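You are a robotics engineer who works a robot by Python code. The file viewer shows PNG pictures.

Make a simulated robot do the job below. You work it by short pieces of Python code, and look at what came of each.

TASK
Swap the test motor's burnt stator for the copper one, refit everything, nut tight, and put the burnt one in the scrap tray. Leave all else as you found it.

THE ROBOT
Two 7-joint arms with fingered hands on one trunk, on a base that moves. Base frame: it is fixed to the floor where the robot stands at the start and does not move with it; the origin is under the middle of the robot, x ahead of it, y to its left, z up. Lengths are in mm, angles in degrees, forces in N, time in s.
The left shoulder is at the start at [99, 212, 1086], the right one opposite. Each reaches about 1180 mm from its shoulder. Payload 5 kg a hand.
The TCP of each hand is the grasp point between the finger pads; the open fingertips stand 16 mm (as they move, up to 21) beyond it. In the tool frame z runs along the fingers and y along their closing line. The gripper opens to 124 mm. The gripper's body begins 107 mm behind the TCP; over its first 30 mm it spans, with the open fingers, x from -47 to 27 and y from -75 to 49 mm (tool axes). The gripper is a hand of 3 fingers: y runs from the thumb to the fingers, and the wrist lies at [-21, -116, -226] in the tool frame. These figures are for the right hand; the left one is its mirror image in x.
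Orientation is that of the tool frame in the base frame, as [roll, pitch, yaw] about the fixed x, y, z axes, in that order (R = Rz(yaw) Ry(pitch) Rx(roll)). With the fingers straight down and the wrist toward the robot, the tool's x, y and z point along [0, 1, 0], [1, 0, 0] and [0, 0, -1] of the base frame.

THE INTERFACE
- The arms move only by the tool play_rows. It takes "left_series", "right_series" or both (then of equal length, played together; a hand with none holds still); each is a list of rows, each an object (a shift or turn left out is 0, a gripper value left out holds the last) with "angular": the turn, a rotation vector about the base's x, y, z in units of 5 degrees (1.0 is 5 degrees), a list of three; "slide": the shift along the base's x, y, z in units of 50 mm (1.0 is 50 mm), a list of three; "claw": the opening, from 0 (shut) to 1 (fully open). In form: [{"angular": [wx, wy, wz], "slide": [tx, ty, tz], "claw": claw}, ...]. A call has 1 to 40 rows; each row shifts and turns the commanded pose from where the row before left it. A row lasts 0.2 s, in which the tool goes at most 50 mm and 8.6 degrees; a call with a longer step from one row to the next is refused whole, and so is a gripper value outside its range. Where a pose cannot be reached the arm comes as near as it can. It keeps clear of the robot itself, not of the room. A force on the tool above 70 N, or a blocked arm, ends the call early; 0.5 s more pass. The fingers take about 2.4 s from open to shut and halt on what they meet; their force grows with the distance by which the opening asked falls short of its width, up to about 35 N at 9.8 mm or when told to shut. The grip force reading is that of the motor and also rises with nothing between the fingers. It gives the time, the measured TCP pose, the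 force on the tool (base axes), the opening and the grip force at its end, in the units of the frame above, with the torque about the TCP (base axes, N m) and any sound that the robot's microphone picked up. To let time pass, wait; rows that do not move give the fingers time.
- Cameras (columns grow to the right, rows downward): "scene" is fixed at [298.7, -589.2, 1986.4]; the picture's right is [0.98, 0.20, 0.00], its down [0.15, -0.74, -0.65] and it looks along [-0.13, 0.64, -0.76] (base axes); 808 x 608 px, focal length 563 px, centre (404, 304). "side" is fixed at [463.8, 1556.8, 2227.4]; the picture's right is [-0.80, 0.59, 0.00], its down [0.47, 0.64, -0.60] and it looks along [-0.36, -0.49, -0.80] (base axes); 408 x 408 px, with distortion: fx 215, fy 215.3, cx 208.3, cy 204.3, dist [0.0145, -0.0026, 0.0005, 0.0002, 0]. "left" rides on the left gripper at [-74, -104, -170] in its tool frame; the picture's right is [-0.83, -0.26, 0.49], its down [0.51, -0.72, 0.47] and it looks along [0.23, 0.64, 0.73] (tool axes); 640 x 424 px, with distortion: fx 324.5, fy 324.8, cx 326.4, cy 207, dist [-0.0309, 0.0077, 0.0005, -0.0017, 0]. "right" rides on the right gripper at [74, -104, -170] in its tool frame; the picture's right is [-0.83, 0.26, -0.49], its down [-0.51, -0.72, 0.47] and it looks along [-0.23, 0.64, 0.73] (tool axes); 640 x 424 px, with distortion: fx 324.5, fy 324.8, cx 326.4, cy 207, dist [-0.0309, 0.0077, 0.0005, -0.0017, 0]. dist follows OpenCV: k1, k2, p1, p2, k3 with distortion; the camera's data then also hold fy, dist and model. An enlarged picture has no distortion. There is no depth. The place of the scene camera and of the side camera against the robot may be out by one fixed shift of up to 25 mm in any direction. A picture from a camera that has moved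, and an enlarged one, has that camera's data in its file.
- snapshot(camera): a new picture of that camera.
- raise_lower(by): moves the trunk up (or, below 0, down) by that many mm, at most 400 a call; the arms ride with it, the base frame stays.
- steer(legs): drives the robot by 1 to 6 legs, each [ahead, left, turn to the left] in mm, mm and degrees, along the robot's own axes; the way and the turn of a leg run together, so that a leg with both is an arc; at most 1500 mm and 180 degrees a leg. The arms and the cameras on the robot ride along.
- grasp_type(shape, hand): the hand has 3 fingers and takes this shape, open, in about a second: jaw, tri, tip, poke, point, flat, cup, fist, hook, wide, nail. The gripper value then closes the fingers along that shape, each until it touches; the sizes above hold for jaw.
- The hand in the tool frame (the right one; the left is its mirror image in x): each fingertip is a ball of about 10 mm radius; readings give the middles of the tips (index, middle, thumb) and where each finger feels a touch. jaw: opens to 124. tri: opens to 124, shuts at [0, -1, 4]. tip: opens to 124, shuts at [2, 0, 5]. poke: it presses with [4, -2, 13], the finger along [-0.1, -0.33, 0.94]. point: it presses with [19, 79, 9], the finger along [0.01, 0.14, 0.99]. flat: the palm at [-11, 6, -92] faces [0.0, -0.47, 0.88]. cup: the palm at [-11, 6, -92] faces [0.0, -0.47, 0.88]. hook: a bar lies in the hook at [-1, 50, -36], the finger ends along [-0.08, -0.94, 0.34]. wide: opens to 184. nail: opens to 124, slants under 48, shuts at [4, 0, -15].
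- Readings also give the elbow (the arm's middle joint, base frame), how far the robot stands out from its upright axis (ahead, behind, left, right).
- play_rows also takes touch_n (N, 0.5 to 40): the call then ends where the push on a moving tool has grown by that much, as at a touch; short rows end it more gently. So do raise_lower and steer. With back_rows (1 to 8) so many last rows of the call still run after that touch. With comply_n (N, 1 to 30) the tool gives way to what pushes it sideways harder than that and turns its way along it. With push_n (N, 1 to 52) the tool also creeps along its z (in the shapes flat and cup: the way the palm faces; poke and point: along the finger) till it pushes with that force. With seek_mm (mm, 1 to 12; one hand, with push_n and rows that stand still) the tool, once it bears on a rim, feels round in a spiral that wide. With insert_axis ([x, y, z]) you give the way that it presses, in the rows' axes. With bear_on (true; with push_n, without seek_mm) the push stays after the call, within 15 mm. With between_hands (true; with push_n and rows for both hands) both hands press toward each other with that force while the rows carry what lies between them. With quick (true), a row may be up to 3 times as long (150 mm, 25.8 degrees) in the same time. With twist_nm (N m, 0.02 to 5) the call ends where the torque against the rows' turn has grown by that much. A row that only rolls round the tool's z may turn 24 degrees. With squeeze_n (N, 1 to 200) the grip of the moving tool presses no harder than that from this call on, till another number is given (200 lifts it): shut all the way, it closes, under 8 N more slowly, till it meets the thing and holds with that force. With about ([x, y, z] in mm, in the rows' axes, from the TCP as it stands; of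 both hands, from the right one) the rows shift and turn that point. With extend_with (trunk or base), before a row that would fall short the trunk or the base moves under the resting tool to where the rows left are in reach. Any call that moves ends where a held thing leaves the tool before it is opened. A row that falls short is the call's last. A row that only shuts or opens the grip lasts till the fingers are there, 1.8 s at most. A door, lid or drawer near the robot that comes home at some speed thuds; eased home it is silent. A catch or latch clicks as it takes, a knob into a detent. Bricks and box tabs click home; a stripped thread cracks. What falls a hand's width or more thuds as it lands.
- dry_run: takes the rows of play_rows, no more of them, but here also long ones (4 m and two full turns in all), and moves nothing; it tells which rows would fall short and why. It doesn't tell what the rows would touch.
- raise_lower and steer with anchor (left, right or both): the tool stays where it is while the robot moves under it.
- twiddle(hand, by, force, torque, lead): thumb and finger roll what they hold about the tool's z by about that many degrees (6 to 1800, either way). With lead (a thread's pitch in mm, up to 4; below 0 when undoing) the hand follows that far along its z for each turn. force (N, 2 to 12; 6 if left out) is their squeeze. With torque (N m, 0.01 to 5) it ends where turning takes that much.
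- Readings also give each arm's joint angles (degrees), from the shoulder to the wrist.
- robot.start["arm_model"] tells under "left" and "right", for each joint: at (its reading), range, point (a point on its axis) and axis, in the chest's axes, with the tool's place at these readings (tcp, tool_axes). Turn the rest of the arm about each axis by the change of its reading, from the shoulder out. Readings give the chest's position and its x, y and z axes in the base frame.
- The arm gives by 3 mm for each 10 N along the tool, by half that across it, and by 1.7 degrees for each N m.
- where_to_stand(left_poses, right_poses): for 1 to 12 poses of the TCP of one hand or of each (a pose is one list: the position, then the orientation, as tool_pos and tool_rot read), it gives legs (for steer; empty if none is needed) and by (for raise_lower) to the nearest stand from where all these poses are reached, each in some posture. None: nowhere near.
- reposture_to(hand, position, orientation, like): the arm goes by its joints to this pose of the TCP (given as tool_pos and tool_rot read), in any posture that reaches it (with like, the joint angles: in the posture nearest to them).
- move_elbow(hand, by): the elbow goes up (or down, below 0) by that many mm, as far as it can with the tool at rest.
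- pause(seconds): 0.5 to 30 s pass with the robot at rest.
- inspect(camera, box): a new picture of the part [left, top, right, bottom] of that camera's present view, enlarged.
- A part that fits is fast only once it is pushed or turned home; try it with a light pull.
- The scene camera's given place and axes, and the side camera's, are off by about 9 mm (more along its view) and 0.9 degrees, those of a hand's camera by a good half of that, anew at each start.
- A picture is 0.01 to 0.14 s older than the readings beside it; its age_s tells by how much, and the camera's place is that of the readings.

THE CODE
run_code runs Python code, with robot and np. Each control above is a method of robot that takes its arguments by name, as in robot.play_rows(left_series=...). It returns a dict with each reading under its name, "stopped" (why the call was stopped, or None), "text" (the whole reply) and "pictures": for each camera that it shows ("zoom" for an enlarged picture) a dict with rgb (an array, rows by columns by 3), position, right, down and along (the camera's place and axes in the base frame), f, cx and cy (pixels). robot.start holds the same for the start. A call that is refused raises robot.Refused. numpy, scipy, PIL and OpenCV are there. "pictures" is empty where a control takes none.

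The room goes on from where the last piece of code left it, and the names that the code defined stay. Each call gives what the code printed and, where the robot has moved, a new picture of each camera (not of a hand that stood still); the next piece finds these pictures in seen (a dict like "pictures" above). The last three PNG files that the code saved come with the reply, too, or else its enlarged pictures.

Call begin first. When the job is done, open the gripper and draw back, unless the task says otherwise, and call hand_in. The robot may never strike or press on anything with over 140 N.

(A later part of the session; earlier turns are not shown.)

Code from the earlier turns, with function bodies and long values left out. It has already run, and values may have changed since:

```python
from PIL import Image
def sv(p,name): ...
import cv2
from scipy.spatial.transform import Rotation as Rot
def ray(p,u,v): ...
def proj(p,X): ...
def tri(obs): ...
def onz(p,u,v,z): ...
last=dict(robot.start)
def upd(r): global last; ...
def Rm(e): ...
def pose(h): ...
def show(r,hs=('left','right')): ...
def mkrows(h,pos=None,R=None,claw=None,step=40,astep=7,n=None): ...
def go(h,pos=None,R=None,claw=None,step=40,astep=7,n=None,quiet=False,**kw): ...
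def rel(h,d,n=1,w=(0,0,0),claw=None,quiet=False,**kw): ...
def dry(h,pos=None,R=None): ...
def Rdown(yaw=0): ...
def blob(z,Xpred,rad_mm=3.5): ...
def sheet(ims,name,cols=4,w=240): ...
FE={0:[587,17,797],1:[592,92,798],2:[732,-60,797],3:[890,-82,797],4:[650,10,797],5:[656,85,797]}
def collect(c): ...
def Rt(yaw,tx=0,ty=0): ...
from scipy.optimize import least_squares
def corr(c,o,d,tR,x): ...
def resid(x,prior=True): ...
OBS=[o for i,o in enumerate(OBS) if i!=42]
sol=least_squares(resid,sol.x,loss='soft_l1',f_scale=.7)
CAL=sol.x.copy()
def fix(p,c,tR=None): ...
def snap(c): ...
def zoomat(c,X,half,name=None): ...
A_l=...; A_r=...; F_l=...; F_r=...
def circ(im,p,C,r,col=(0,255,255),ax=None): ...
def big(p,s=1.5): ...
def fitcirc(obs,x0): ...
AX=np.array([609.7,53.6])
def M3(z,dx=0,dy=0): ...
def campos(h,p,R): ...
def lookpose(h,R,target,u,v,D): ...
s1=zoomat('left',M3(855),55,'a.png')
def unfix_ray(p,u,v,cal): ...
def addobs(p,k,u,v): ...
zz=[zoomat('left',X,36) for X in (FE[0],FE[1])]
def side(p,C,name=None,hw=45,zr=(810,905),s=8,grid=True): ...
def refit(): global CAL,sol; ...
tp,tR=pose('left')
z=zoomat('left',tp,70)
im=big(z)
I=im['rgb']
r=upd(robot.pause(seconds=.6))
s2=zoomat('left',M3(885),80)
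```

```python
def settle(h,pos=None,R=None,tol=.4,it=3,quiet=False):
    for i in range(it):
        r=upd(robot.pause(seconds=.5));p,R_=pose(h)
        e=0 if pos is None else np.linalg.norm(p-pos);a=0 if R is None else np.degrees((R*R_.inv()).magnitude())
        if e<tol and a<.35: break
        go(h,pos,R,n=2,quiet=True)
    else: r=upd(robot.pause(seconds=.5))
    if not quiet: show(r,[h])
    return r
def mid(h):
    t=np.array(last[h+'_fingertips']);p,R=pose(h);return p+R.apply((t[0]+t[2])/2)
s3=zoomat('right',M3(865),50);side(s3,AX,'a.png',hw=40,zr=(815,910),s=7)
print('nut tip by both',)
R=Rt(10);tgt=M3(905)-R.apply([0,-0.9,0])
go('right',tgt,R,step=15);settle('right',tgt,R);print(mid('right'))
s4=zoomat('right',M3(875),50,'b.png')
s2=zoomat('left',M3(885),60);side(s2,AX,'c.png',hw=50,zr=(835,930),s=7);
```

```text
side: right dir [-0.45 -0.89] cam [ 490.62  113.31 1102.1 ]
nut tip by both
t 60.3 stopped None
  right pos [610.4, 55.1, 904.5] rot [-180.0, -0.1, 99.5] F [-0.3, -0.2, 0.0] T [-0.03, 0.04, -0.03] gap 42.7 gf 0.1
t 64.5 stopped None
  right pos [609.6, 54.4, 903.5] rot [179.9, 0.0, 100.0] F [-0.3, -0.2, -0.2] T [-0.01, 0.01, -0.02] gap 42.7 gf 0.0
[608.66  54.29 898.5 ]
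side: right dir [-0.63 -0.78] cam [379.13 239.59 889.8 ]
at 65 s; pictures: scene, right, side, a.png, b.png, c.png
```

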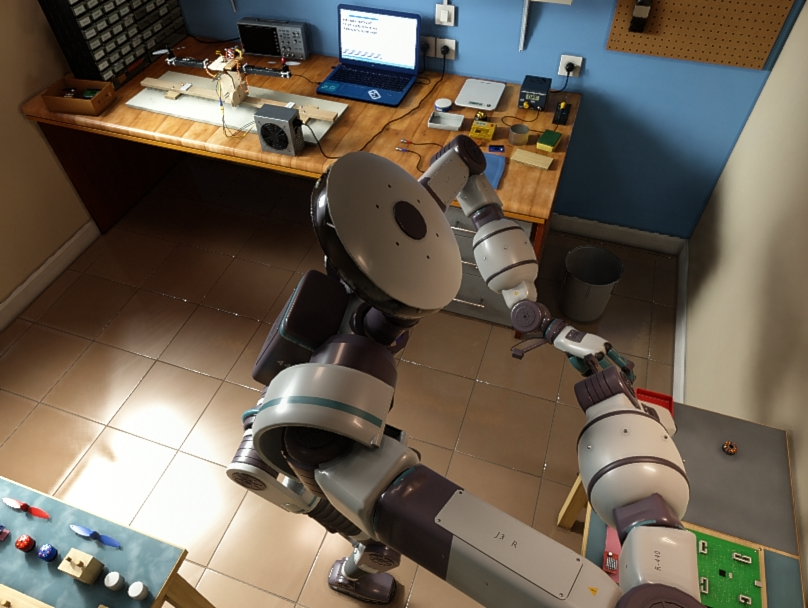

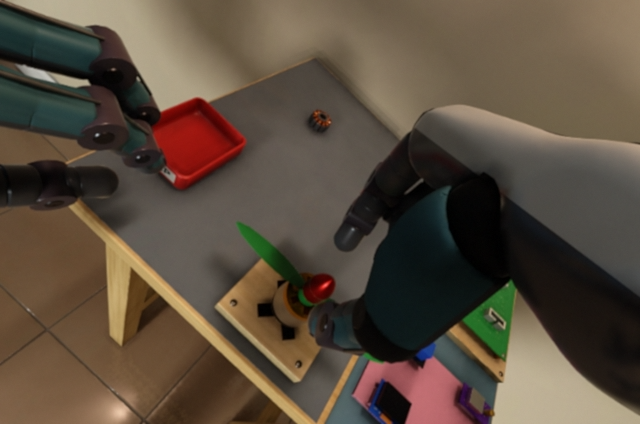

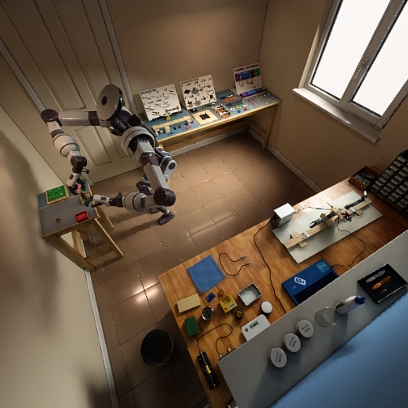

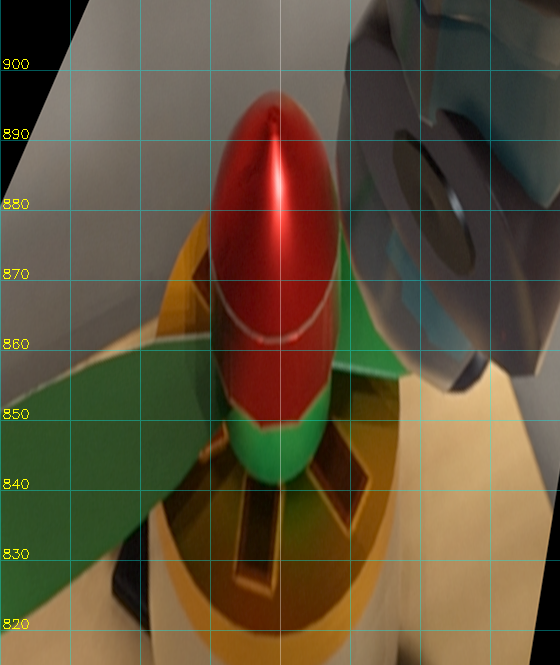

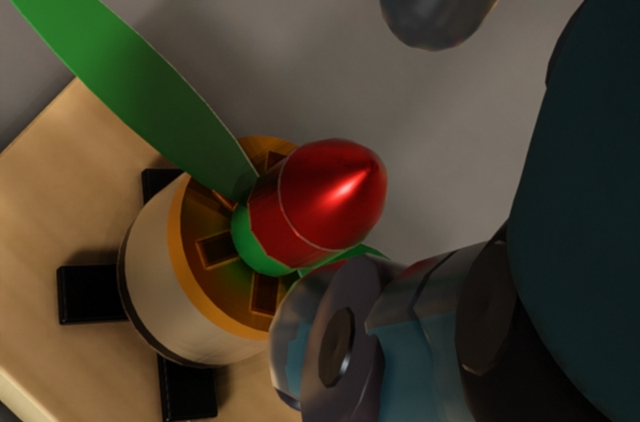

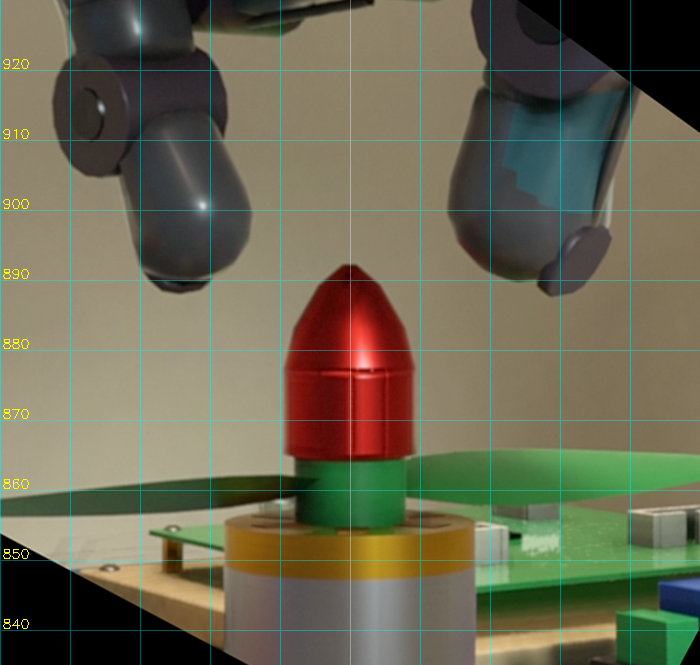

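```python
R=Rt(10)
go('right',[610.2,54.0,878],R,step=8,touch_n=4);r=upd(robot.pause(seconds=.6));show(r,['right']);print(mid('right'))
s2=zoomat('left',M3(870),55);side(s2,AX,'a.png',hw=50,zr=(835,915),s=7);
r=rel('right',[0,0,0],n=6,claw=0.0,squeeze_n=10);print(r['text'])
s2=zoomat('left',M3(870),55);side(s2,AX,'b.png',hw=50,zr=(835,915),s=7);
```

```text
t 66.0 stopped None
  right pos [612.0, 54.5, 879.3] rot [179.9, 0.0, 100.0] F [-0.1, 0.3, 0.3] T [-0.01, 0.03, 0.01] gap 42.7 gf 0.0
t 66.6 stopped None
  right pos [611.7, 54.6, 879.3] rot [179.9, 0.0, 100.0] F [0.9, -0.1, 0.4] T [0.04, -0.02, 0.0] gap 42.7 gf 0.1
[610.76  54.49 874.3 ]
side: right dir [-0.63 -0.78] cam [379.13 239.69 889.8 ]
t 69.8 stopped None
  right pos [612.2, 54.6, 879.1] rot [179.8, 0.0, 100.0] F [1.2, 0.4, 0.4] T [0.03, -0.02, -0.03] gap 10.7 gf 10.0
time_s: 69.8
left_tool_pos: [591.8, 209.6, 875.8]
left_tool_rot: [125.0, 0.1, 60.1]
left_contact_force: [-0.3, 0.7, -0.3]
left_mean force: [-0.12, 0.02, -0.08]
left_torque: [0.0, 0.0, 0.0]
left_finger_gap: 18.0
left_grasp_force: 0.0
left_shape: jaw
left_fingertips: [[-8.7, 19.5, 5.1], [14.5, 19.1, 4.6], [0.5, -20.1, 3.9]]
left_joint angles: [58.6, 78.8, -72.2, 130.5, -76.8, -37.2, 134.6]
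left_elbow: [151.1, 674.2, 1102.8]
right_tool_pos: [612.2, 54.6, 879.1]
right_tool_rot: [179.8, 0.0, 100.0]
right_contact_force: [1.2, 0.4, 0.4]
right_mean force: [0.76, 0.06, 0.13]
right_torque: [0.03, -0.02, -0.03]
right_finger_gap: 10.7
right_grasp_force: 10.0
right_shape: tip
right_fingertips: [[2.6, 13.1, 6.7], [-13.1, -4.1, -70.6], [0.4, -18.9, 4.8]]
right_touch: [[2.1, 7.0, 5.3], -, [-0.2, -10.5, 3.3]]
right_joint angles: [126.7, 27.7, -112.2, 124.9, -134.5, 73.0, -80.7]
right_elbow: [514.3, -406.1, 1252.2]
right joints allow a turn about the tool's z of: [280.0, -60.0]
trunk travel left (down, up): [-405.0, 158.0]
robot x, y, heading: [2.5, 1.3, 0.1]
stands out: [669.0, 269.0, 758.0, 490.0]
chest position: [59.3, 0.5, 1219.6]
chest axes: [[0.8711, 0.0, -0.4911], [0.0, 1.0, 0.0], [0.4911, 0.0, 0.8711]]
side: right dir [-0.63 -0.78] cam [379.23 239.69 889.8 ]
at 70 s; pictures: scene, right, side, a.png, b.png
```

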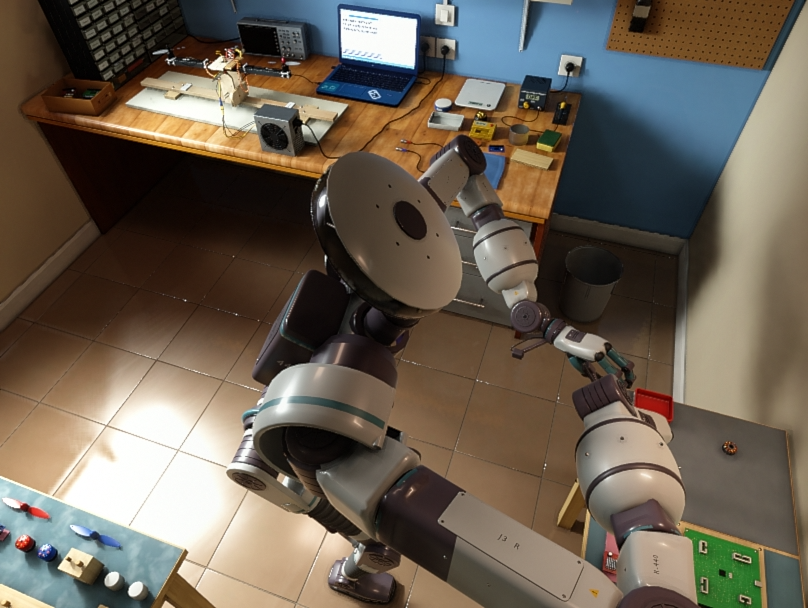

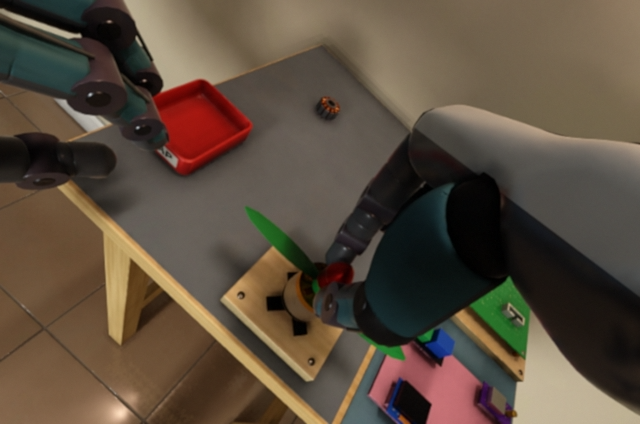

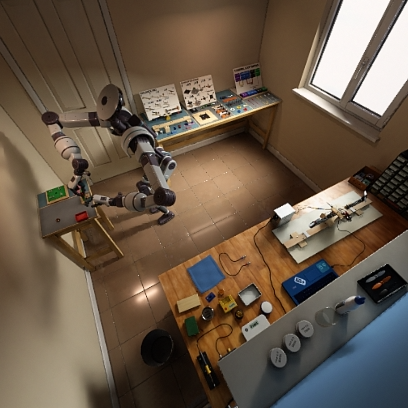

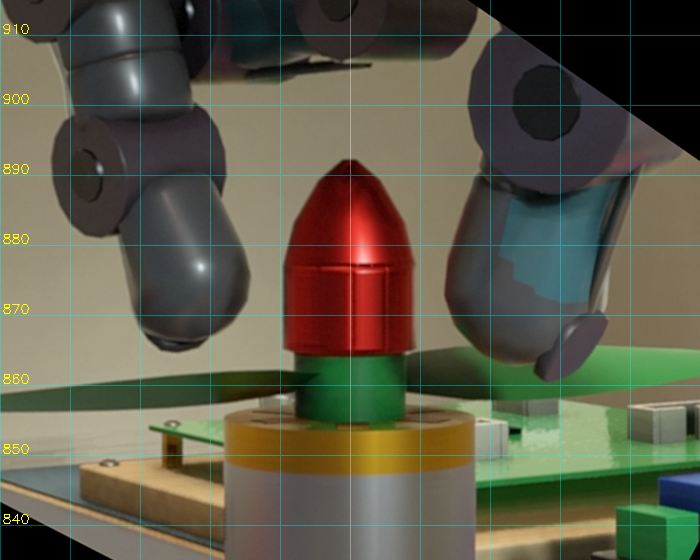

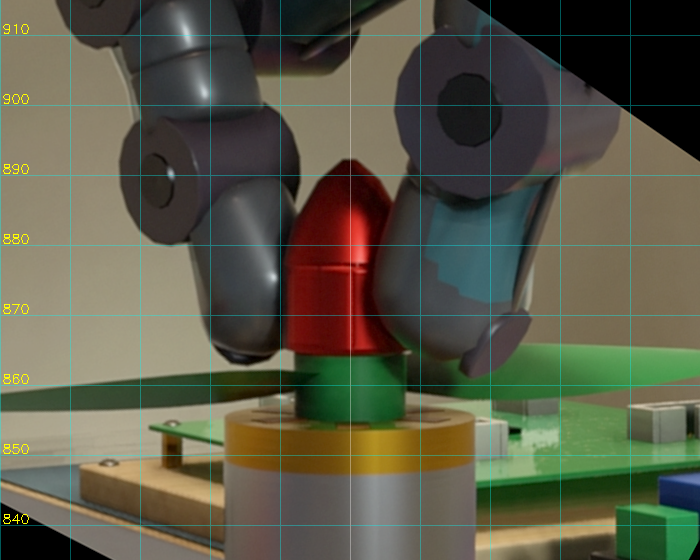

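```python
def propangle(c='right',z=861):
    p=snap(c);im=np.asarray(p['rgb']).astype(int)
    m=(im[...,1]>im[...,0]*1.5)&(im[...,1]>im[...,2]*1.4)&(im[...,1]>40)
    out=[]
    for v,u in zip(*np.nonzero(m)):
        if (u+v)%2: continue
        X=onz(p,u,v,z)[:2]-AX;r=np.linalg.norm(X)
        if 45<r<74: out.append(np.degrees(np.arctan2(X[1],X[0]))%180)
    out=np.array(out)
    return (np.degrees(np.angle(np.exp(2j*np.radians(out)).mean()))/2%180,len(out)) if len(out) else None
print(propangle())
p,R=pose('right')
r=rel('right',[0,0,0],n=6,w=[0,0,12],about=list(np.array([610.2,54.8,p[2]])-p),twist_nm=0.1)
r=upd(robot.pause(seconds=.6));show(r,['right']);print(r['right_fingertips'],r.get('right_touch'))
print(propangle())
s2=zoomat('left',M3(870),55);side(s2,AX,'b.png',hw=50,zr=(835,915),s=7);
```

```text
(np.float64(81.95407490283336), 438)
t 71.7 stopped None
  right pos [611.9, 54.2, 878.9] rot [-179.8, 0.0, 111.7] F [0.7, 1.2, 0.3] T [0.03, -0.07, -0.12] gap 10.7 gf 10.1
t 72.3 stopped None
  right pos [611.9, 54.2, 878.9] rot [-179.8, 0.0, 111.7] F [0.8, -0.3, 0.2] T [0.0, -0.07, -0.14] gap 10.7 gf 9.8
[[3.1, 13.8, 6.0], [-12.7, -2.9, -71.0], [2.8, -19.6, 3.9]] [[2.2, 7.0, 5.8], None, [1.3, -11.6, 1.4]]
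(np.float64(82.7895929244064), 617)
side: right dir [-0.63 -0.78] cam [379.13 239.69 889.8 ]
at 72 s; pictures: scene, right, side, b.png
```

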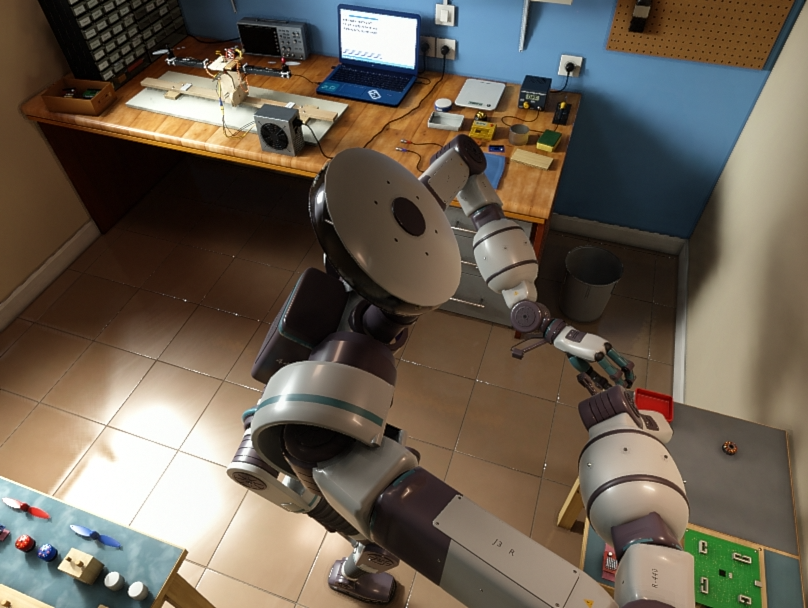

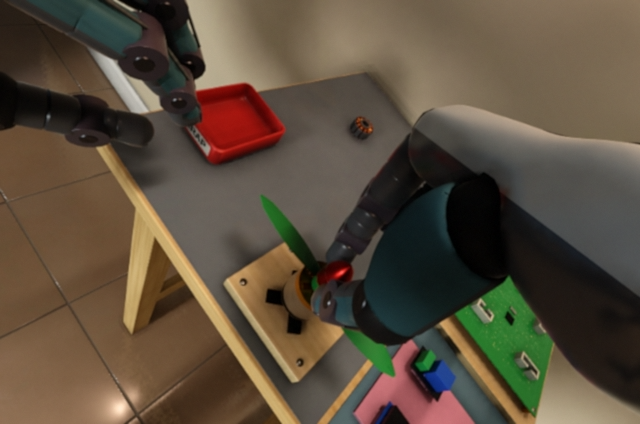

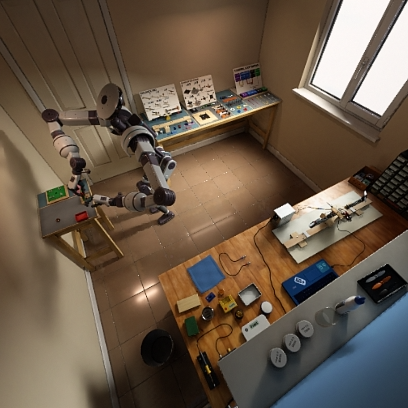

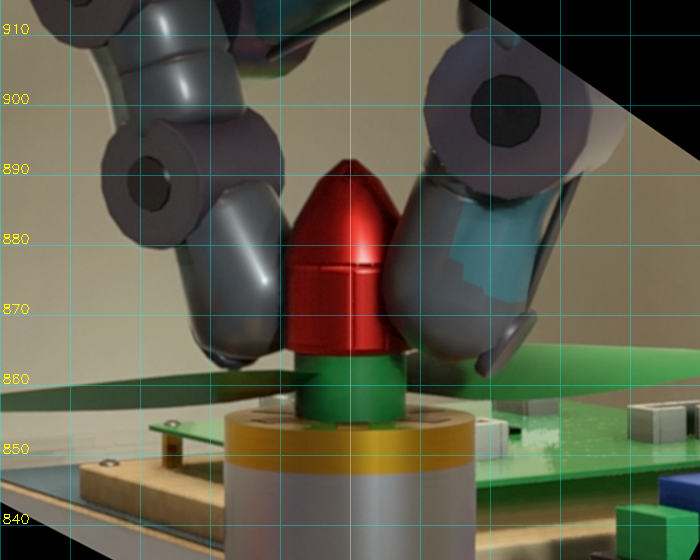

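```python
p,R=pose('right')
r=rel('right',[0,0,0],n=3,w=[0,0,-10],about=list(np.array([610.2,54.8,p[2]])-p))
r=rel('right',[0,0,0],n=4,claw=0.0,squeeze_n=30);print(r['right_fingertips'],r.get('right_touch'))
ims=[]
for i in range(5):
    p,R=pose('right')
    r=rel('right',[0,0,0],n=3,w=[0,0,6],about=list(np.array([610.2,54.8,p[2]])-p),twist_nm=0.4)
    print('    ',r['right_fingertips'],r.get('right_touch'),[l for l in r['text'].split('\n') if 'sound' in l or 'hear' in l])
    s2=zoomat('left',M3(870),40);ims.append(side(s2,AX,hw=22,zr=(848,896),s=8))
    if abs(r['right_torque'][2])>.5: break
print(propangle())
sheet(ims,'a.png',3,352)
```

```text
t 73.8 stopped None
  right pos [611.6, 54.8, 879.1] rot [179.8, -0.2, 101.9] F [-1.6, 3.3, -0.3] T [0.0, -0.03, -0.06] gap 10.2 gf 9.7
t 74.7 stopped None
  right pos [612.0, 54.6, 878.8] rot [179.7, -0.2, 101.9] F [-1.1, 1.4, -1.5] T [0.03, -0.11, -0.11] gap 8.9 gf 29.9
[[3.3, 13.5, 5.7], [-12.0, -3.6, -71.3], [-0.8, -18.8, 3.1]] [[2.6, 6.8, 5.0], None, [-1.1, -11.1, 2.1]]
t 75.6 stopped None
  right pos [612.2, 54.1, 879.0] rot [179.9, 0.2, 107.7] F [-0.8, 3.1, -4.1] T [0.02, -0.1, -0.14] gap 8.7 gf 30.2
     [[3.3, 13.5, 5.7], [-12.0, -3.6, -71.3], [1.4, -18.4, 2.7]] [[2.6, 7.5, 5.1], None, [1.1, -10.5, 2.5]] []
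t 76.5 stopped None
  right pos [612.1, 54.1, 878.8] rot [-179.9, 0.1, 113.9] F [1.0, 0.0, -0.3] T [0.01, -0.14, -0.16] gap 8.7 gf 30.2
     [[3.3, 13.5, 5.7], [-12.0, -3.6, -71.3], [1.4, -18.4, 2.7]] [[3.6, 7.9, 5.0], None, [1.0, -11.3, 1.7]] []
t 77.6 stopped None
  right pos [611.2, 53.7, 877.6] rot [-179.9, 0.1, 119.9] F [2.2, -0.3, 0.5] T [0.04, -0.18, -0.17] gap 8.7 gf 29.9
     [[2.2, 13.2, 6.2], [-12.0, -3.6, -71.3], [1.4, -18.4, 2.7]] [[2.6, 7.5, 4.6], None, [1.6, -11.1, 2.0]] []
t 78.6 stopped None
  right pos [609.6, 56.3, 879.0] rot [179.8, -0.1, 125.9] F [-1.2, 5.3, -0.5] T [0.18, -0.1, 0.0] gap 8.4 gf 30.0
     [[3.1, 12.8, 5.1], [-12.0, -3.6, -71.3], [-3.7, -16.8, 3.3]] [[1.8, 7.4, 4.4], None, [-3.5, -9.9, 1.2]] []
t 79.4 stopped None
  right pos [609.3, 56.6, 878.9] rot [180.0, -0.4, 132.0] F [0.4, 5.3, 0.7] T [0.16, -0.09, -0.02] gap 8.1 gf 30.7
     [[3.1, 12.8, 5.1], [-12.0, -3.6, -71.3], [-4.8, -16.8, 3.1]] [[0.8, 7.8, 4.2], None, [-2.4, -10.8, 0.4]] []
(np.float64(82.54772029514115), 583)
at 79 s; pictures: scene, right, side, a.png
```

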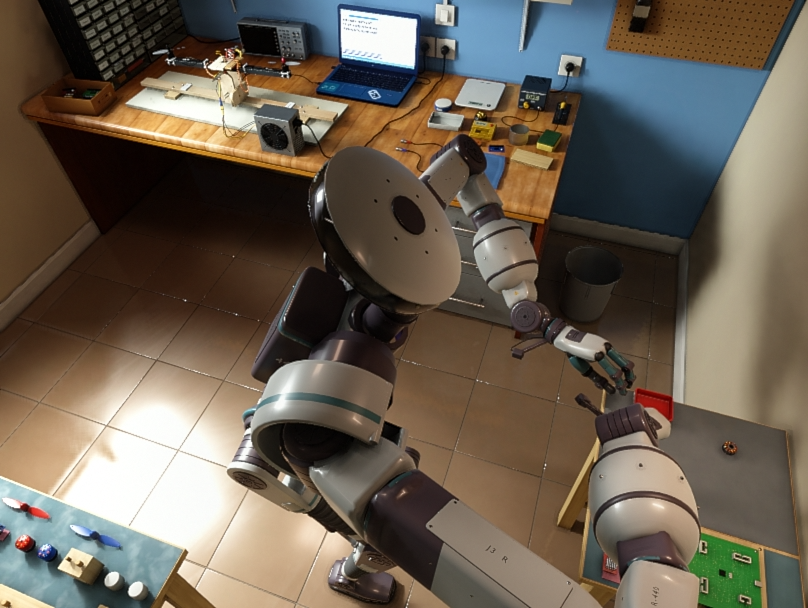

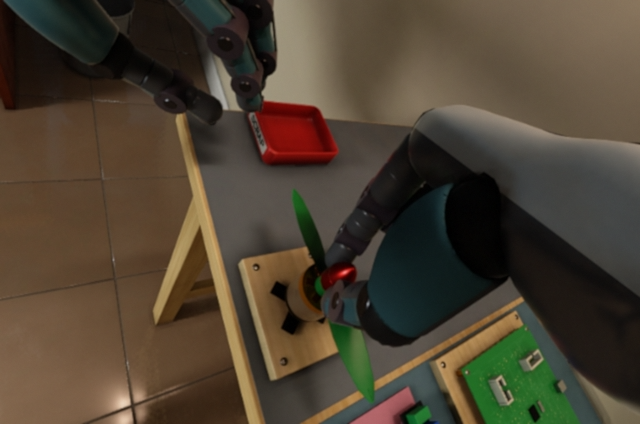

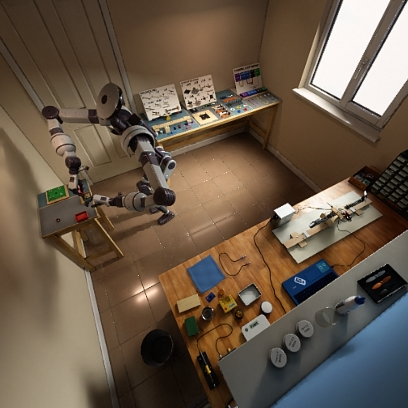

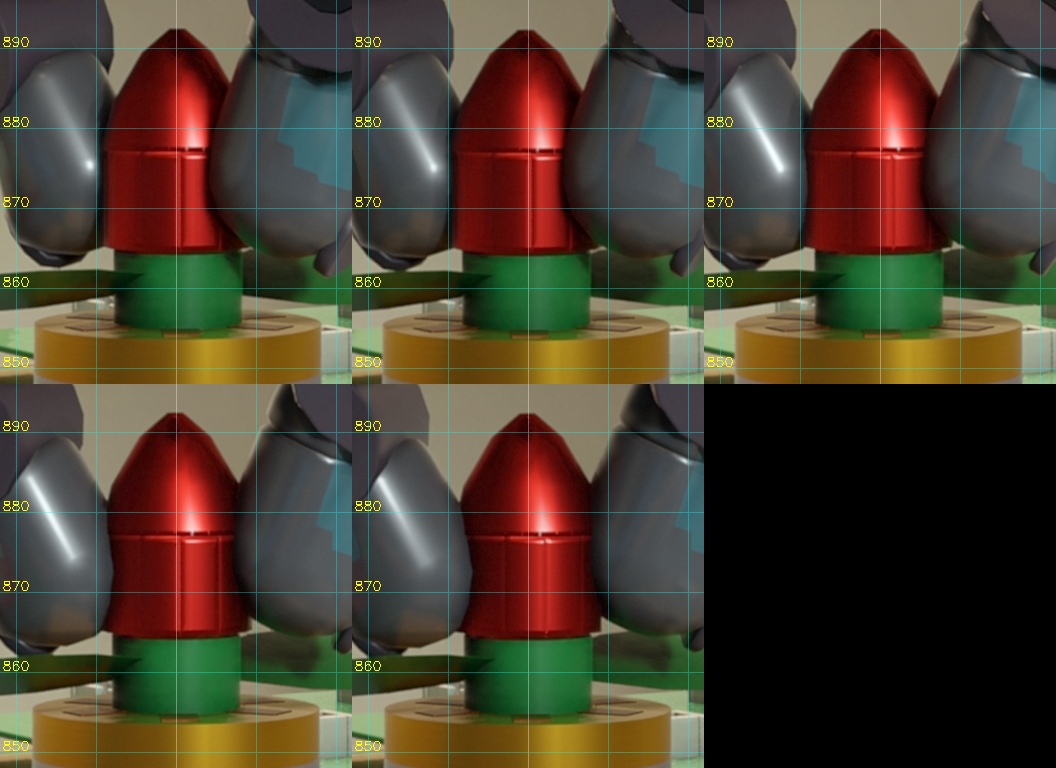

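```python
AX=np.array([609.7,54.4])
rel('right',[0,0,0],n=3,claw=0.26)
R=Rt(15);tgt=M3(879)-R.apply([1.0,-1.5,0])
go('right',tgt,R,astep=5);settle('right',tgt,R,tol=.8);print(tgt)
s2=zoomat('left',M3(870),45);i0=side(s2,AX,hw=30,zr=(848,912),s=8)
r=upd(robot.twiddle(hand='right',by=-360,lead=-1.0,force=6));print(r['text'])
s2=zoomat('left',M3(870),45);i1=side(s2,AX,hw=30,zr=(848,912),s=8)
sheet([i0,i1],'a.png',2,480);print(propangle())
```

```text
t 82.7 stopped None
  right pos [610.3, 55.8, 877.2] rot [-179.7, -0.1, 132.1] F [-0.3, 0.2, 0.4] T [-0.02, 0.03, 0.02] gap 34.1 gf 0.0
t 84.2 stopped None
  right pos [611.8, 53.7, 880.1] rot [-180.0, -0.1, 104.8] F [0.5, 0.0, -0.1] T [-0.03, -0.02, 0.03] gap 34.1 gf 0.0
t 88.2 stopped None
  right pos [610.3, 52.9, 876.9] rot [-179.9, 0.1, 105.4] F [-0.6, 0.1, -0.6] T [0.02, 0.01, -0.02] gap 34.1 gf 0.1
[611.41  53.82 879.  ]
time_s: 127.3
left_tool_pos: [590.3, 208.7, 875.6]
left_tool_rot: [125.0, 0.1, 60.1]
left_contact_force: [0.0, -0.5, 0.1]
left_mean force: [0.0, -0.19, -0.04]
left_torque: [0.0, 0.01, 0.02]
left_finger_gap: 18.0
left_grasp_force: 0.2
left_shape: jaw
left_fingertips: [[-8.7, 19.5, 5.1], [14.5, 19.1, 4.6], [0.5, -20.1, 3.9]]
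left_joint angles: [58.3, 78.4, -72.4, 130.0, -77.3, -37.4, 134.9]
left_elbow: [150.3, 675.4, 1103.5]
right_tool_pos: [610.2, 56.0, 880.1]
right_tool_rot: [-179.8, 0.4, 105.8]
right_contact_force: [0.3, -0.1, -0.1]
right_mean force: [0.02, -0.17, -0.04]
right_torque: [0.01, 0.01, -0.01]
right_finger_gap: 37.1
right_grasp_force: 0.0
right_shape: tip
right_fingertips: [[0.5, 28.4, 5.7], [-12.6, -4.5, -56.8], [-0.1, -30.9, 3.2]]
right_joint angles: [129.2, 27.5, -115.5, 124.7, -134.4, 67.0, -84.1]
right_elbow: [511.0, -403.8, 1273.7]
trunk travel left (down, up): [-409.0, 155.0]
robot x, y, heading: [2.5, 1.3, 0.1]
stands out: [668.0, 268.0, 757.0, 490.0]
chest position: [60.2, -0.9, 1223.1]
chest axes: [[0.8737, 0.0, -0.4864], [0.0, 1.0, 0.0], [0.4864, 0.0, 0.8737]]
fingers rolled: -360.0
strokes: 3
(np.float64(39.58283980784455), 674)
at 127 s; pictures: scene, right, side, a.png
```

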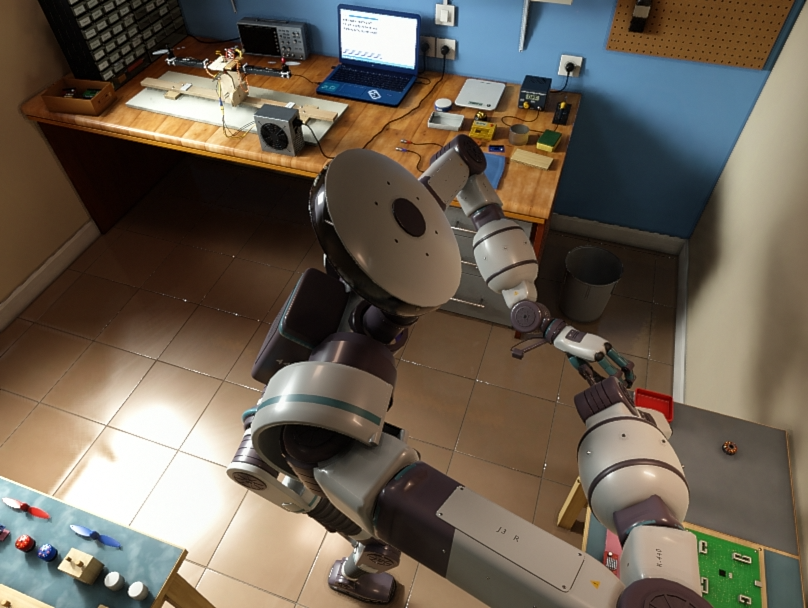

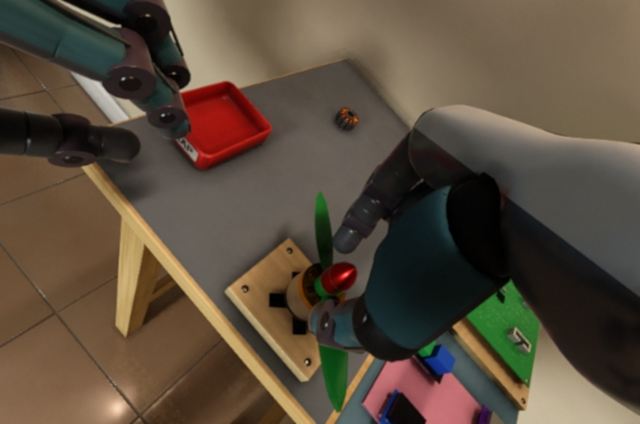

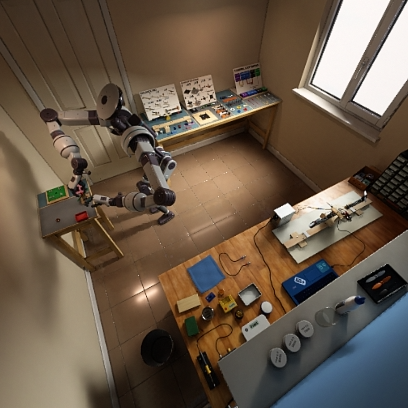

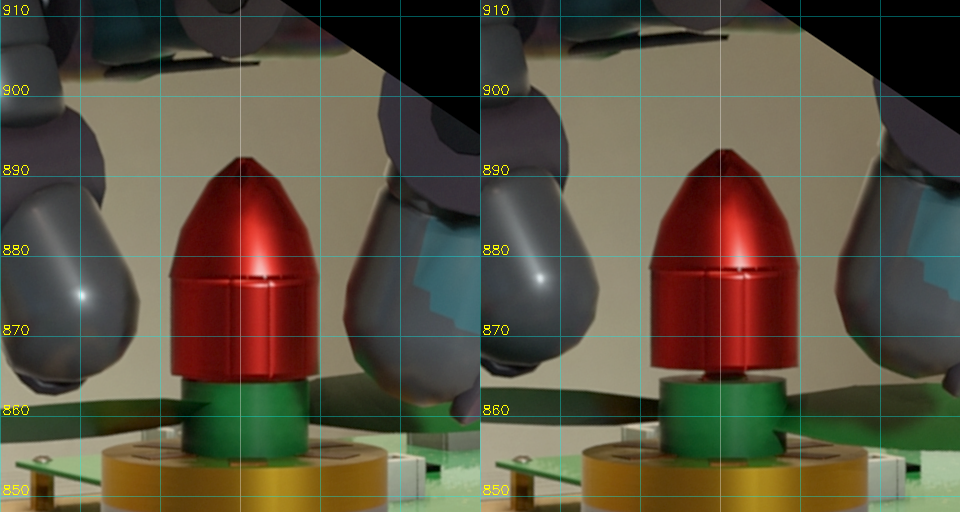

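```python
R=Rt(15);tgt=M3(881.5)-R.apply([1.0,-1.5,0])
go('right',tgt,R,n=2);show(upd(robot.pause(seconds=.5)),['right'])
def brief(r,h='right'):
    print('\n'.join(l for l in r['text'].split('\n') if not l.startswith(('left_' if h=='right' else 'right_','trunk','robot x','stands','chest'))))
r=upd(robot.twiddle(hand='right',by=-1080,lead=-1.0,force=6));brief(r)
s2=zoomat('left',M3(875),50);i1=side(s2,AX,'a.png',hw=35,zr=(848,918),s=8)
print(propangle())
```

```text
t 128.1 stopped None
  right pos [610.8, 53.5, 882.1] rot [-179.9, 0.0, 105.1] F [0.4, -0.2, 0.4] T [0.01, 0.02, 0.0] gap 37.1 gf 0.0
t 128.6 stopped None
  right pos [610.8, 53.6, 882.2] rot [-179.9, 0.0, 105.1] F [-0.3, -0.3, -0.6] T [0.01, 0.02, -0.01] gap 37.1 gf 0.1
time_s: 205.6
right_tool_pos: [608.3, 55.5, 898.7]
right_tool_rot: [-179.5, 1.2, 136.1]
right_contact_force: [-0.4, 0.1, 0.8]
right_torque: [0.0, 0.0, -0.01]
right_finger_gap: 9.9
right_grasp_force: 2.5
right_shape: tip
right_fingertips: [[3.2, 12.7, 5.1], [-11.5, -3.6, -64.6], [-0.3, -14.0, 3.0]]
right_touch: [[0.6, 7.3, 8.6], -, [-0.3, -5.8, 8.0]]
right_joint angles: [133.9, 32.1, -118.7, 122.9, -126.8, 43.6, -116.9]
right_elbow: [488.6, -443.3, 1303.3]
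fingers rolled: -750.0
strokes: 5
stopped: it has come off its thread and is still held
side: right dir [-0.63 -0.78] cam [379.03 239.59 889.9 ]
(np.float64(38.99250571683591), 532)
at 206 s; pictures: scene, right, side, a.png
```

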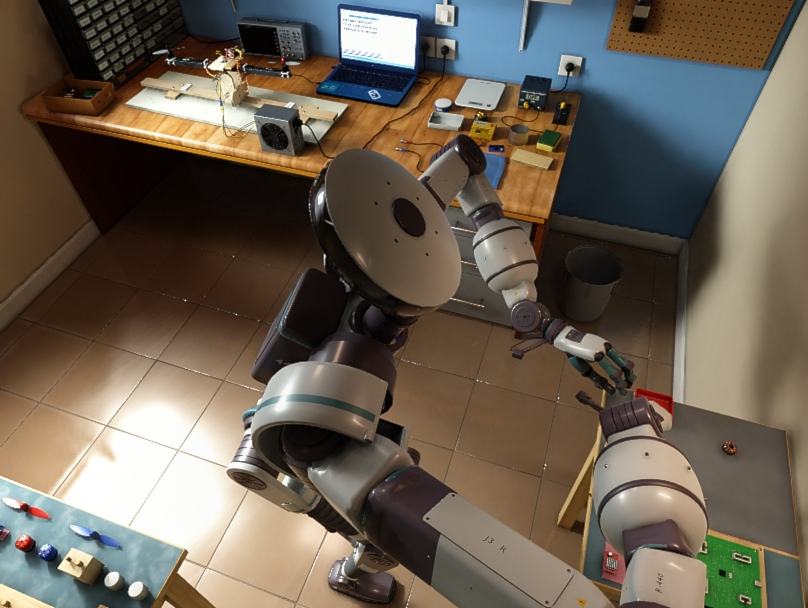

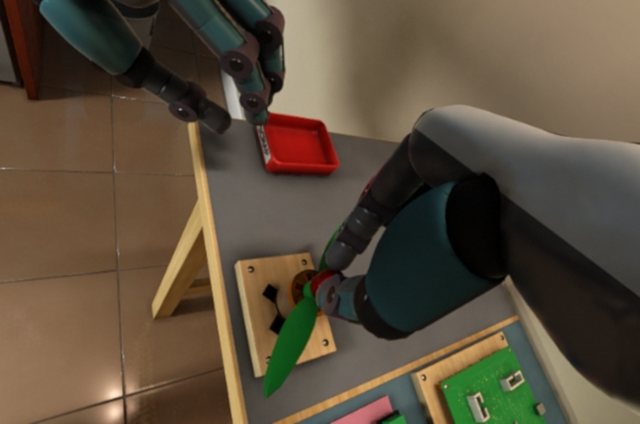

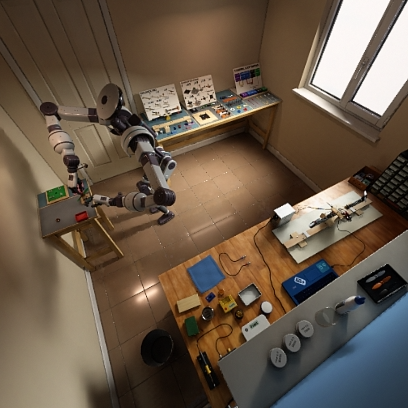

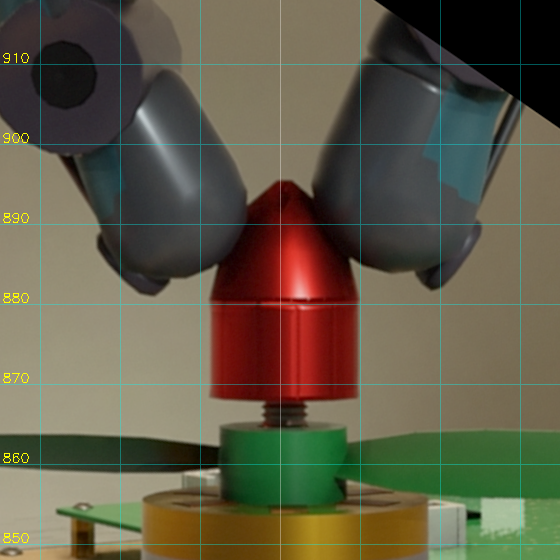

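```python
rel('right',[0,0,0],n=3,claw=0.27)
R=Rt(20);tgt=M3(899)-R.apply([1.0,-1.5,0])
go('right',tgt,R,astep=5)
tgt=M3(881.5)-R.apply([1.0,-1.5,0])
go('right',tgt,R,step=6,touch_n=4);show(upd(robot.pause(seconds=.5)),['right'])
s2=zoomat('left',M3(875),50);i0=side(s2,AX,hw=30,zr=(848,912),s=8)
r=rel('right',[0,0,0],n=5,claw=0.0,squeeze_n=10);print(r['right_fingertips'],r.get('right_touch'))
r=rel('right',[0,0,3],n=4,touch_n=3);r=upd(robot.pause(seconds=.6));brief(r)
s2=zoomat('left',M3(875),50);i1=side(s2,AX,hw=30,zr=(848,912),s=8)
sheet([i0,i1],'a.png',2,480);print(propangle())
```

```text
t 207.3 stopped None
  right pos [608.5, 55.5, 898.4] rot [-179.5, 1.2, 136.1] F [0.0, -0.2, 0.7] T [-0.01, 0.02, -0.01] gap 34.4 gf 0.0
t 208.9 stopped None
  right pos [611.1, 54.5, 897.8] rot [-180.0, -0.2, 110.1] F [-0.4, -1.0, 0.3] T [-0.01, 0.01, -0.01] gap 34.4 gf 0.0
t 210.0 stopped None
  right pos [613.5, 52.8, 882.7] rot [179.9, 0.2, 109.7] F [0.7, 0.0, 0.3] T [-0.01, 0.0, 0.01] gap 34.4 gf 0.0
t 210.5 stopped None
  right pos [613.4, 52.7, 882.8] rot [179.9, 0.2, 109.7] F [-0.8, 0.5, -0.1] T [0.01, 0.02, 0.01] gap 34.4 gf 0.0
t 213.1 stopped None
  right pos [613.5, 52.4, 882.6] rot [180.0, 0.1, 109.7] F [1.0, -2.1, 0.2] T [-0.02, 0.02, -0.03] gap 14.8 gf 7.2
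[[2.7, 13.6, 4.5], [-12.3, -3.3, -71.0], [-0.4, -20.2, 3.1]] [[3.8, 7.1, 4.6], None, [2.5, -12.3, 3.3]]
t 214.4 stopped stopped in row 4 (right hand): the force on the tool changed by as much as was asked; the commanded pose now lies on the row's line, as far along as the tool got
  right pos [613.6, 52.4, 882.9] rot [-179.9, 0.1, 109.8] F [0.0, -2.5, -0.8] T [0.01, 0.0, 0.0] gap 13.4 gf 9.6
time_s: 215.0
right_tool_pos: [613.5, 52.7, 882.9]
right_tool_rot: [-180.0, 0.1, 109.7]
right_contact_force: [0.3, -2.4, 0.7]
right_mean force: [-0.36, -1.54, 0.05]
right_torque: [-0.05, -0.02, -0.02]
right_finger_gap: 12.1
right_grasp_force: 10.1
right_shape: tip
right_fingertips: [[2.6, 13.4, 4.5], [-12.3, -3.3, -71.0], [-0.4, -20.2, 3.1]]
right_touch: [[4.6, 7.2, 5.2], -, [1.8, -11.7, 3.2]]
right_joint angles: [129.6, 29.5, -114.9, 124.9, -134.3, 64.0, -88.7]
right_elbow: [506.0, -420.9, 1270.1]
(np.float64(39.384191992667375), 765)
at 215 s; pictures: scene, right, side, a.png
```

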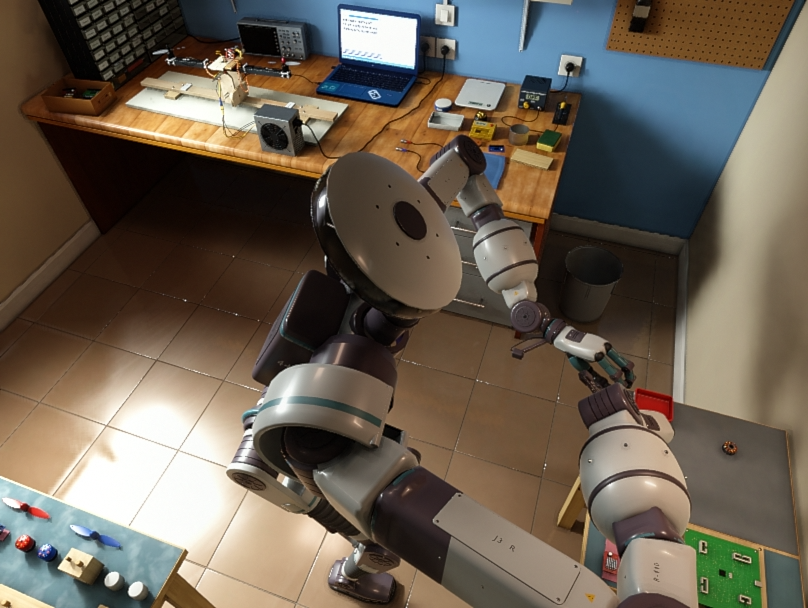

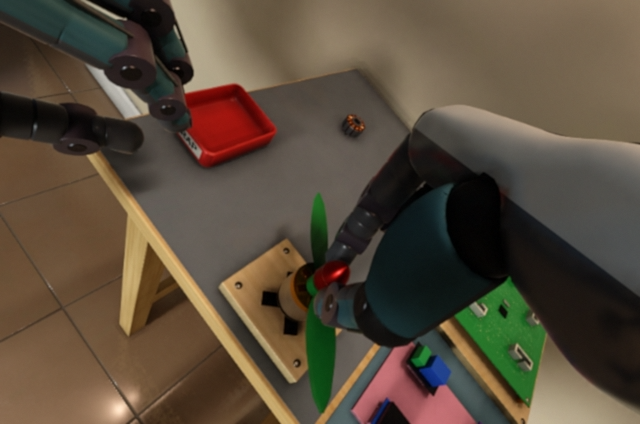

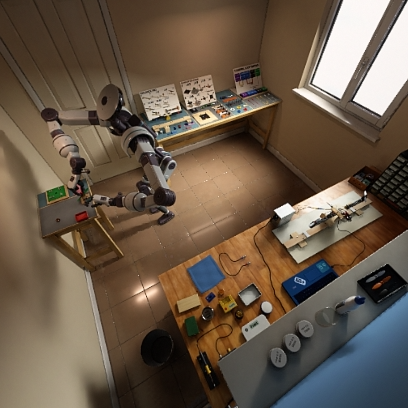

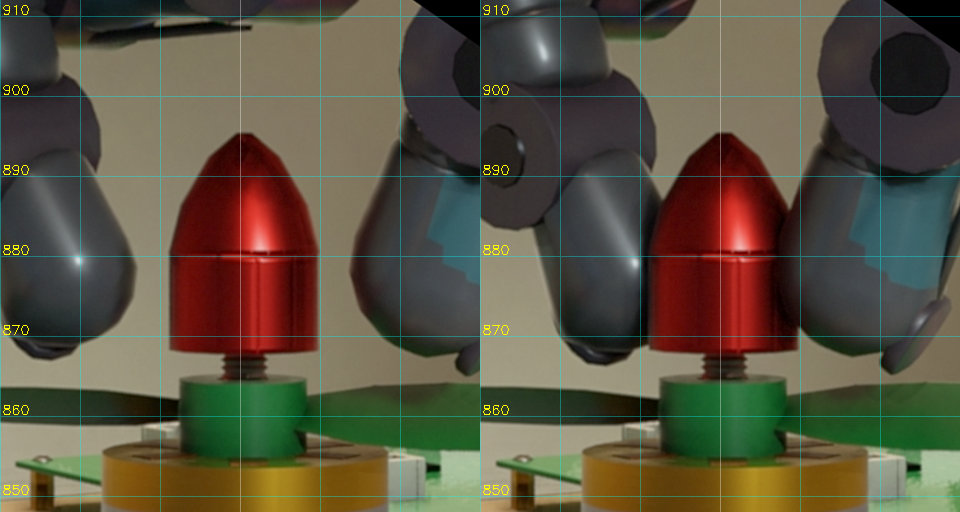

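```python
rel('right',[0,0,0],n=3,claw=0.24)
p,R=pose('right')
rel('right',R.apply([2,-0.8,2.5]),n=2);show(upd(robot.pause(seconds=.5)),['right'])
r=rel('right',[0,0,0],n=8,claw=0.0,squeeze_n=12);print(r['right_fingertips'],r.get('right_touch'))
s2=zoomat('left',M3(875),50);i0=side(s2,AX,hw=30,zr=(848,912),s=8)
r=rel('right',[0,0,2.5],n=4);r=upd(robot.pause(seconds=.6));brief(r)
s2=zoomat('left',M3(875),50);i1=side(s2,AX,hw=30,zr=(848,912),s=8)
sheet([i0,i1],'a.png',2,480)
```

```text
t 216.8 stopped None
  right pos [613.4, 53.3, 882.9] rot [179.9, 0.1, 109.7] F [1.2, 0.1, -0.7] T [0.02, -0.01, 0.0] gap 27.9 gf 0.1
t 217.5 stopped None
  right pos [611.5, 54.3, 879.9] rot [179.9, 0.1, 109.7] F [0.2, -0.4, 0.5] T [0.0, 0.0, -0.02] gap 27.9 gf 0.1
t 218.0 stopped None
  right pos [611.3, 54.3, 880.0] rot [179.9, 0.1, 109.7] F [0.6, 0.1, -0.1] T [0.0, -0.03, 0.0] gap 27.9 gf 0.1
t 220.4 stopped None
  right pos [611.1, 53.2, 879.7] rot [-180.0, 0.0, 109.7] F [2.0, -0.6, -0.2] T [0.01, 0.0, -0.03] gap 13.4 gf 12.0
[[5.2, 13.8, 5.5], [-12.6, -3.6, -70.9], [0.4, -17.9, 2.8]] [[4.0, 6.0, 4.7], None, [-1.2, -9.9, 2.9]]
t 221.5 stopped None
  right pos [611.3, 53.4, 880.5] rot [-180.0, 0.0, 109.7] F [2.7, -0.7, -5.9] T [-0.01, -0.08, 0.0] gap 13.5 gf 12.2
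time_s: 222.1
right_tool_pos: [611.3, 53.7, 880.5]
right_tool_rot: [180.0, 0.1, 109.8]
right_contact_force: [2.6, -0.1, -4.7]
right_mean force: [2.7, -0.79, -5.05]
right_torque: [0.0, -0.04, 0.02]
right_finger_gap: 12.5
right_grasp_force: 11.8
right_shape: tip
right_fingertips: [[3.2, 14.1, 4.4], [-12.6, -3.6, -70.9], [0.2, -19.1, 2.9]]
right_touch: [[3.6, 7.2, 5.3], -, [0.0, -10.4, 2.8]]
right_joint angles: [129.3, 29.3, -114.9, 125.1, -134.7, 64.3, -88.4]
right_elbow: [509.7, -418.2, 1268.8]
at 222 s; pictures: scene, side, a.png
```

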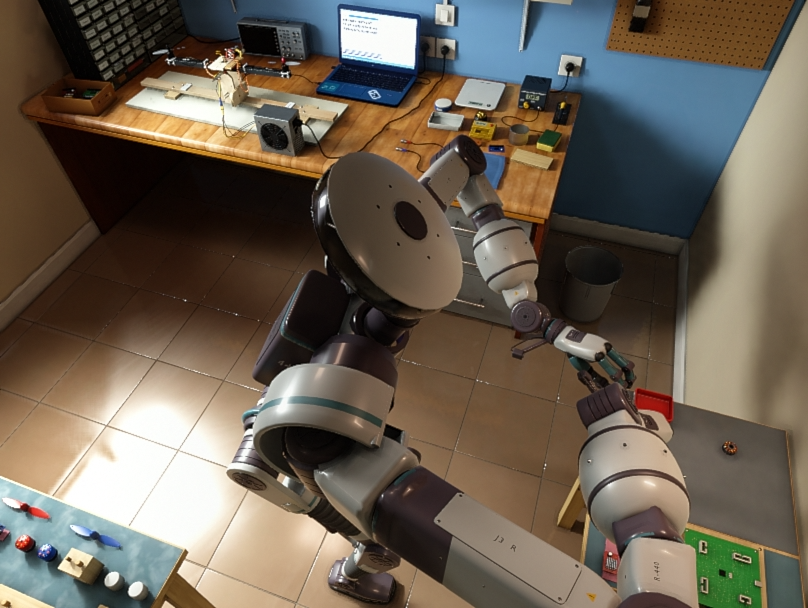

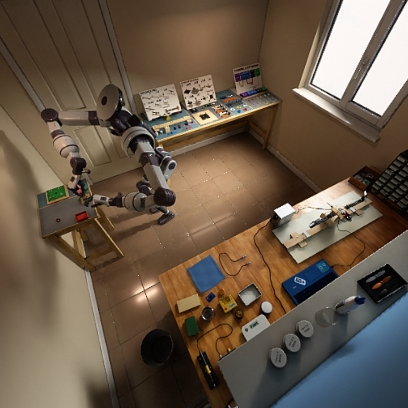

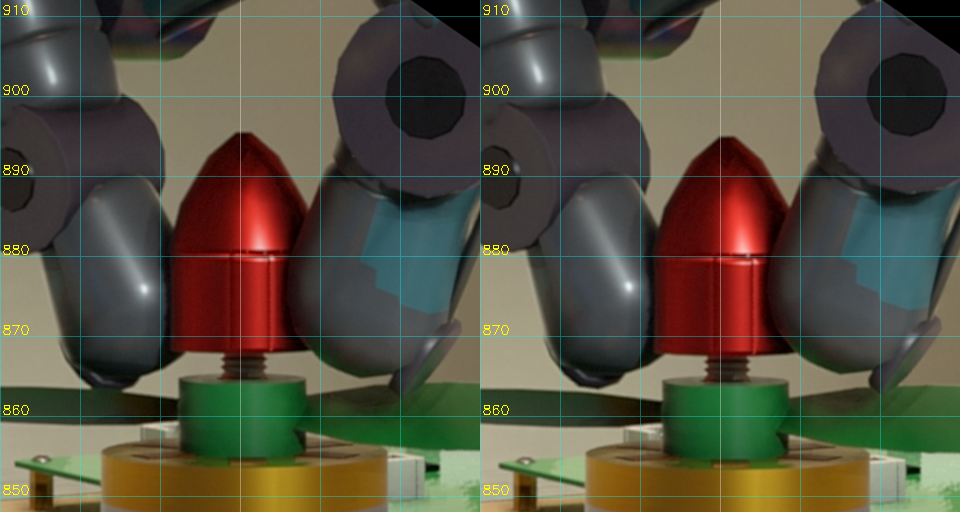

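```python
rel('right',[0,0,-2.3],n=2)
r=upd(robot.twiddle(hand='right',by=-720,lead=-1.0,force=11));brief(r)
s2=zoomat('left',M3(875),50);i1=side(s2,AX,'a.png',hw=35,zr=(848,918),s=8)
print(propangle())
```

```text
t 222.7 stopped None
  right pos [611.4, 53.9, 880.2] rot [179.9, 0.1, 109.8] F [1.8, -1.8, 0.3] T [0.0, -0.03, 0.0] gap 11.4 gf 12.0
time_s: 260.9
right_tool_pos: [610.4, 56.9, 888.3]
right_tool_rot: [179.7, 0.7, 140.3]
right_contact_force: [-0.4, 0.0, -0.1]
right_torque: [0.02, 0.0, 0.01]
right_finger_gap: 10.6
right_grasp_force: 5.1
right_shape: tip
right_fingertips: [[3.3, 15.5, 6.2], [-13.5, -2.9, -68.7], [1.4, -18.4, 4.4]]
right_touch: [[-1.1, 7.5, 5.0], -, [-2.1, -8.5, 4.7]]
right_joint angles: [135.8, 31.8, -121.6, 122.2, -126.2, 38.1, -120.1]
right_elbow: [488.5, -436.3, 1308.1]
fingers rolled: -390.0
strokes: 3
stopped: it has come off its thread and is still held
side: right dir [-0.63 -0.78] cam [380.63 238.29 889.4 ]
(np.float64(72.43558124381718), 530)
at 261 s; pictures: scene, right, side, a.png
```

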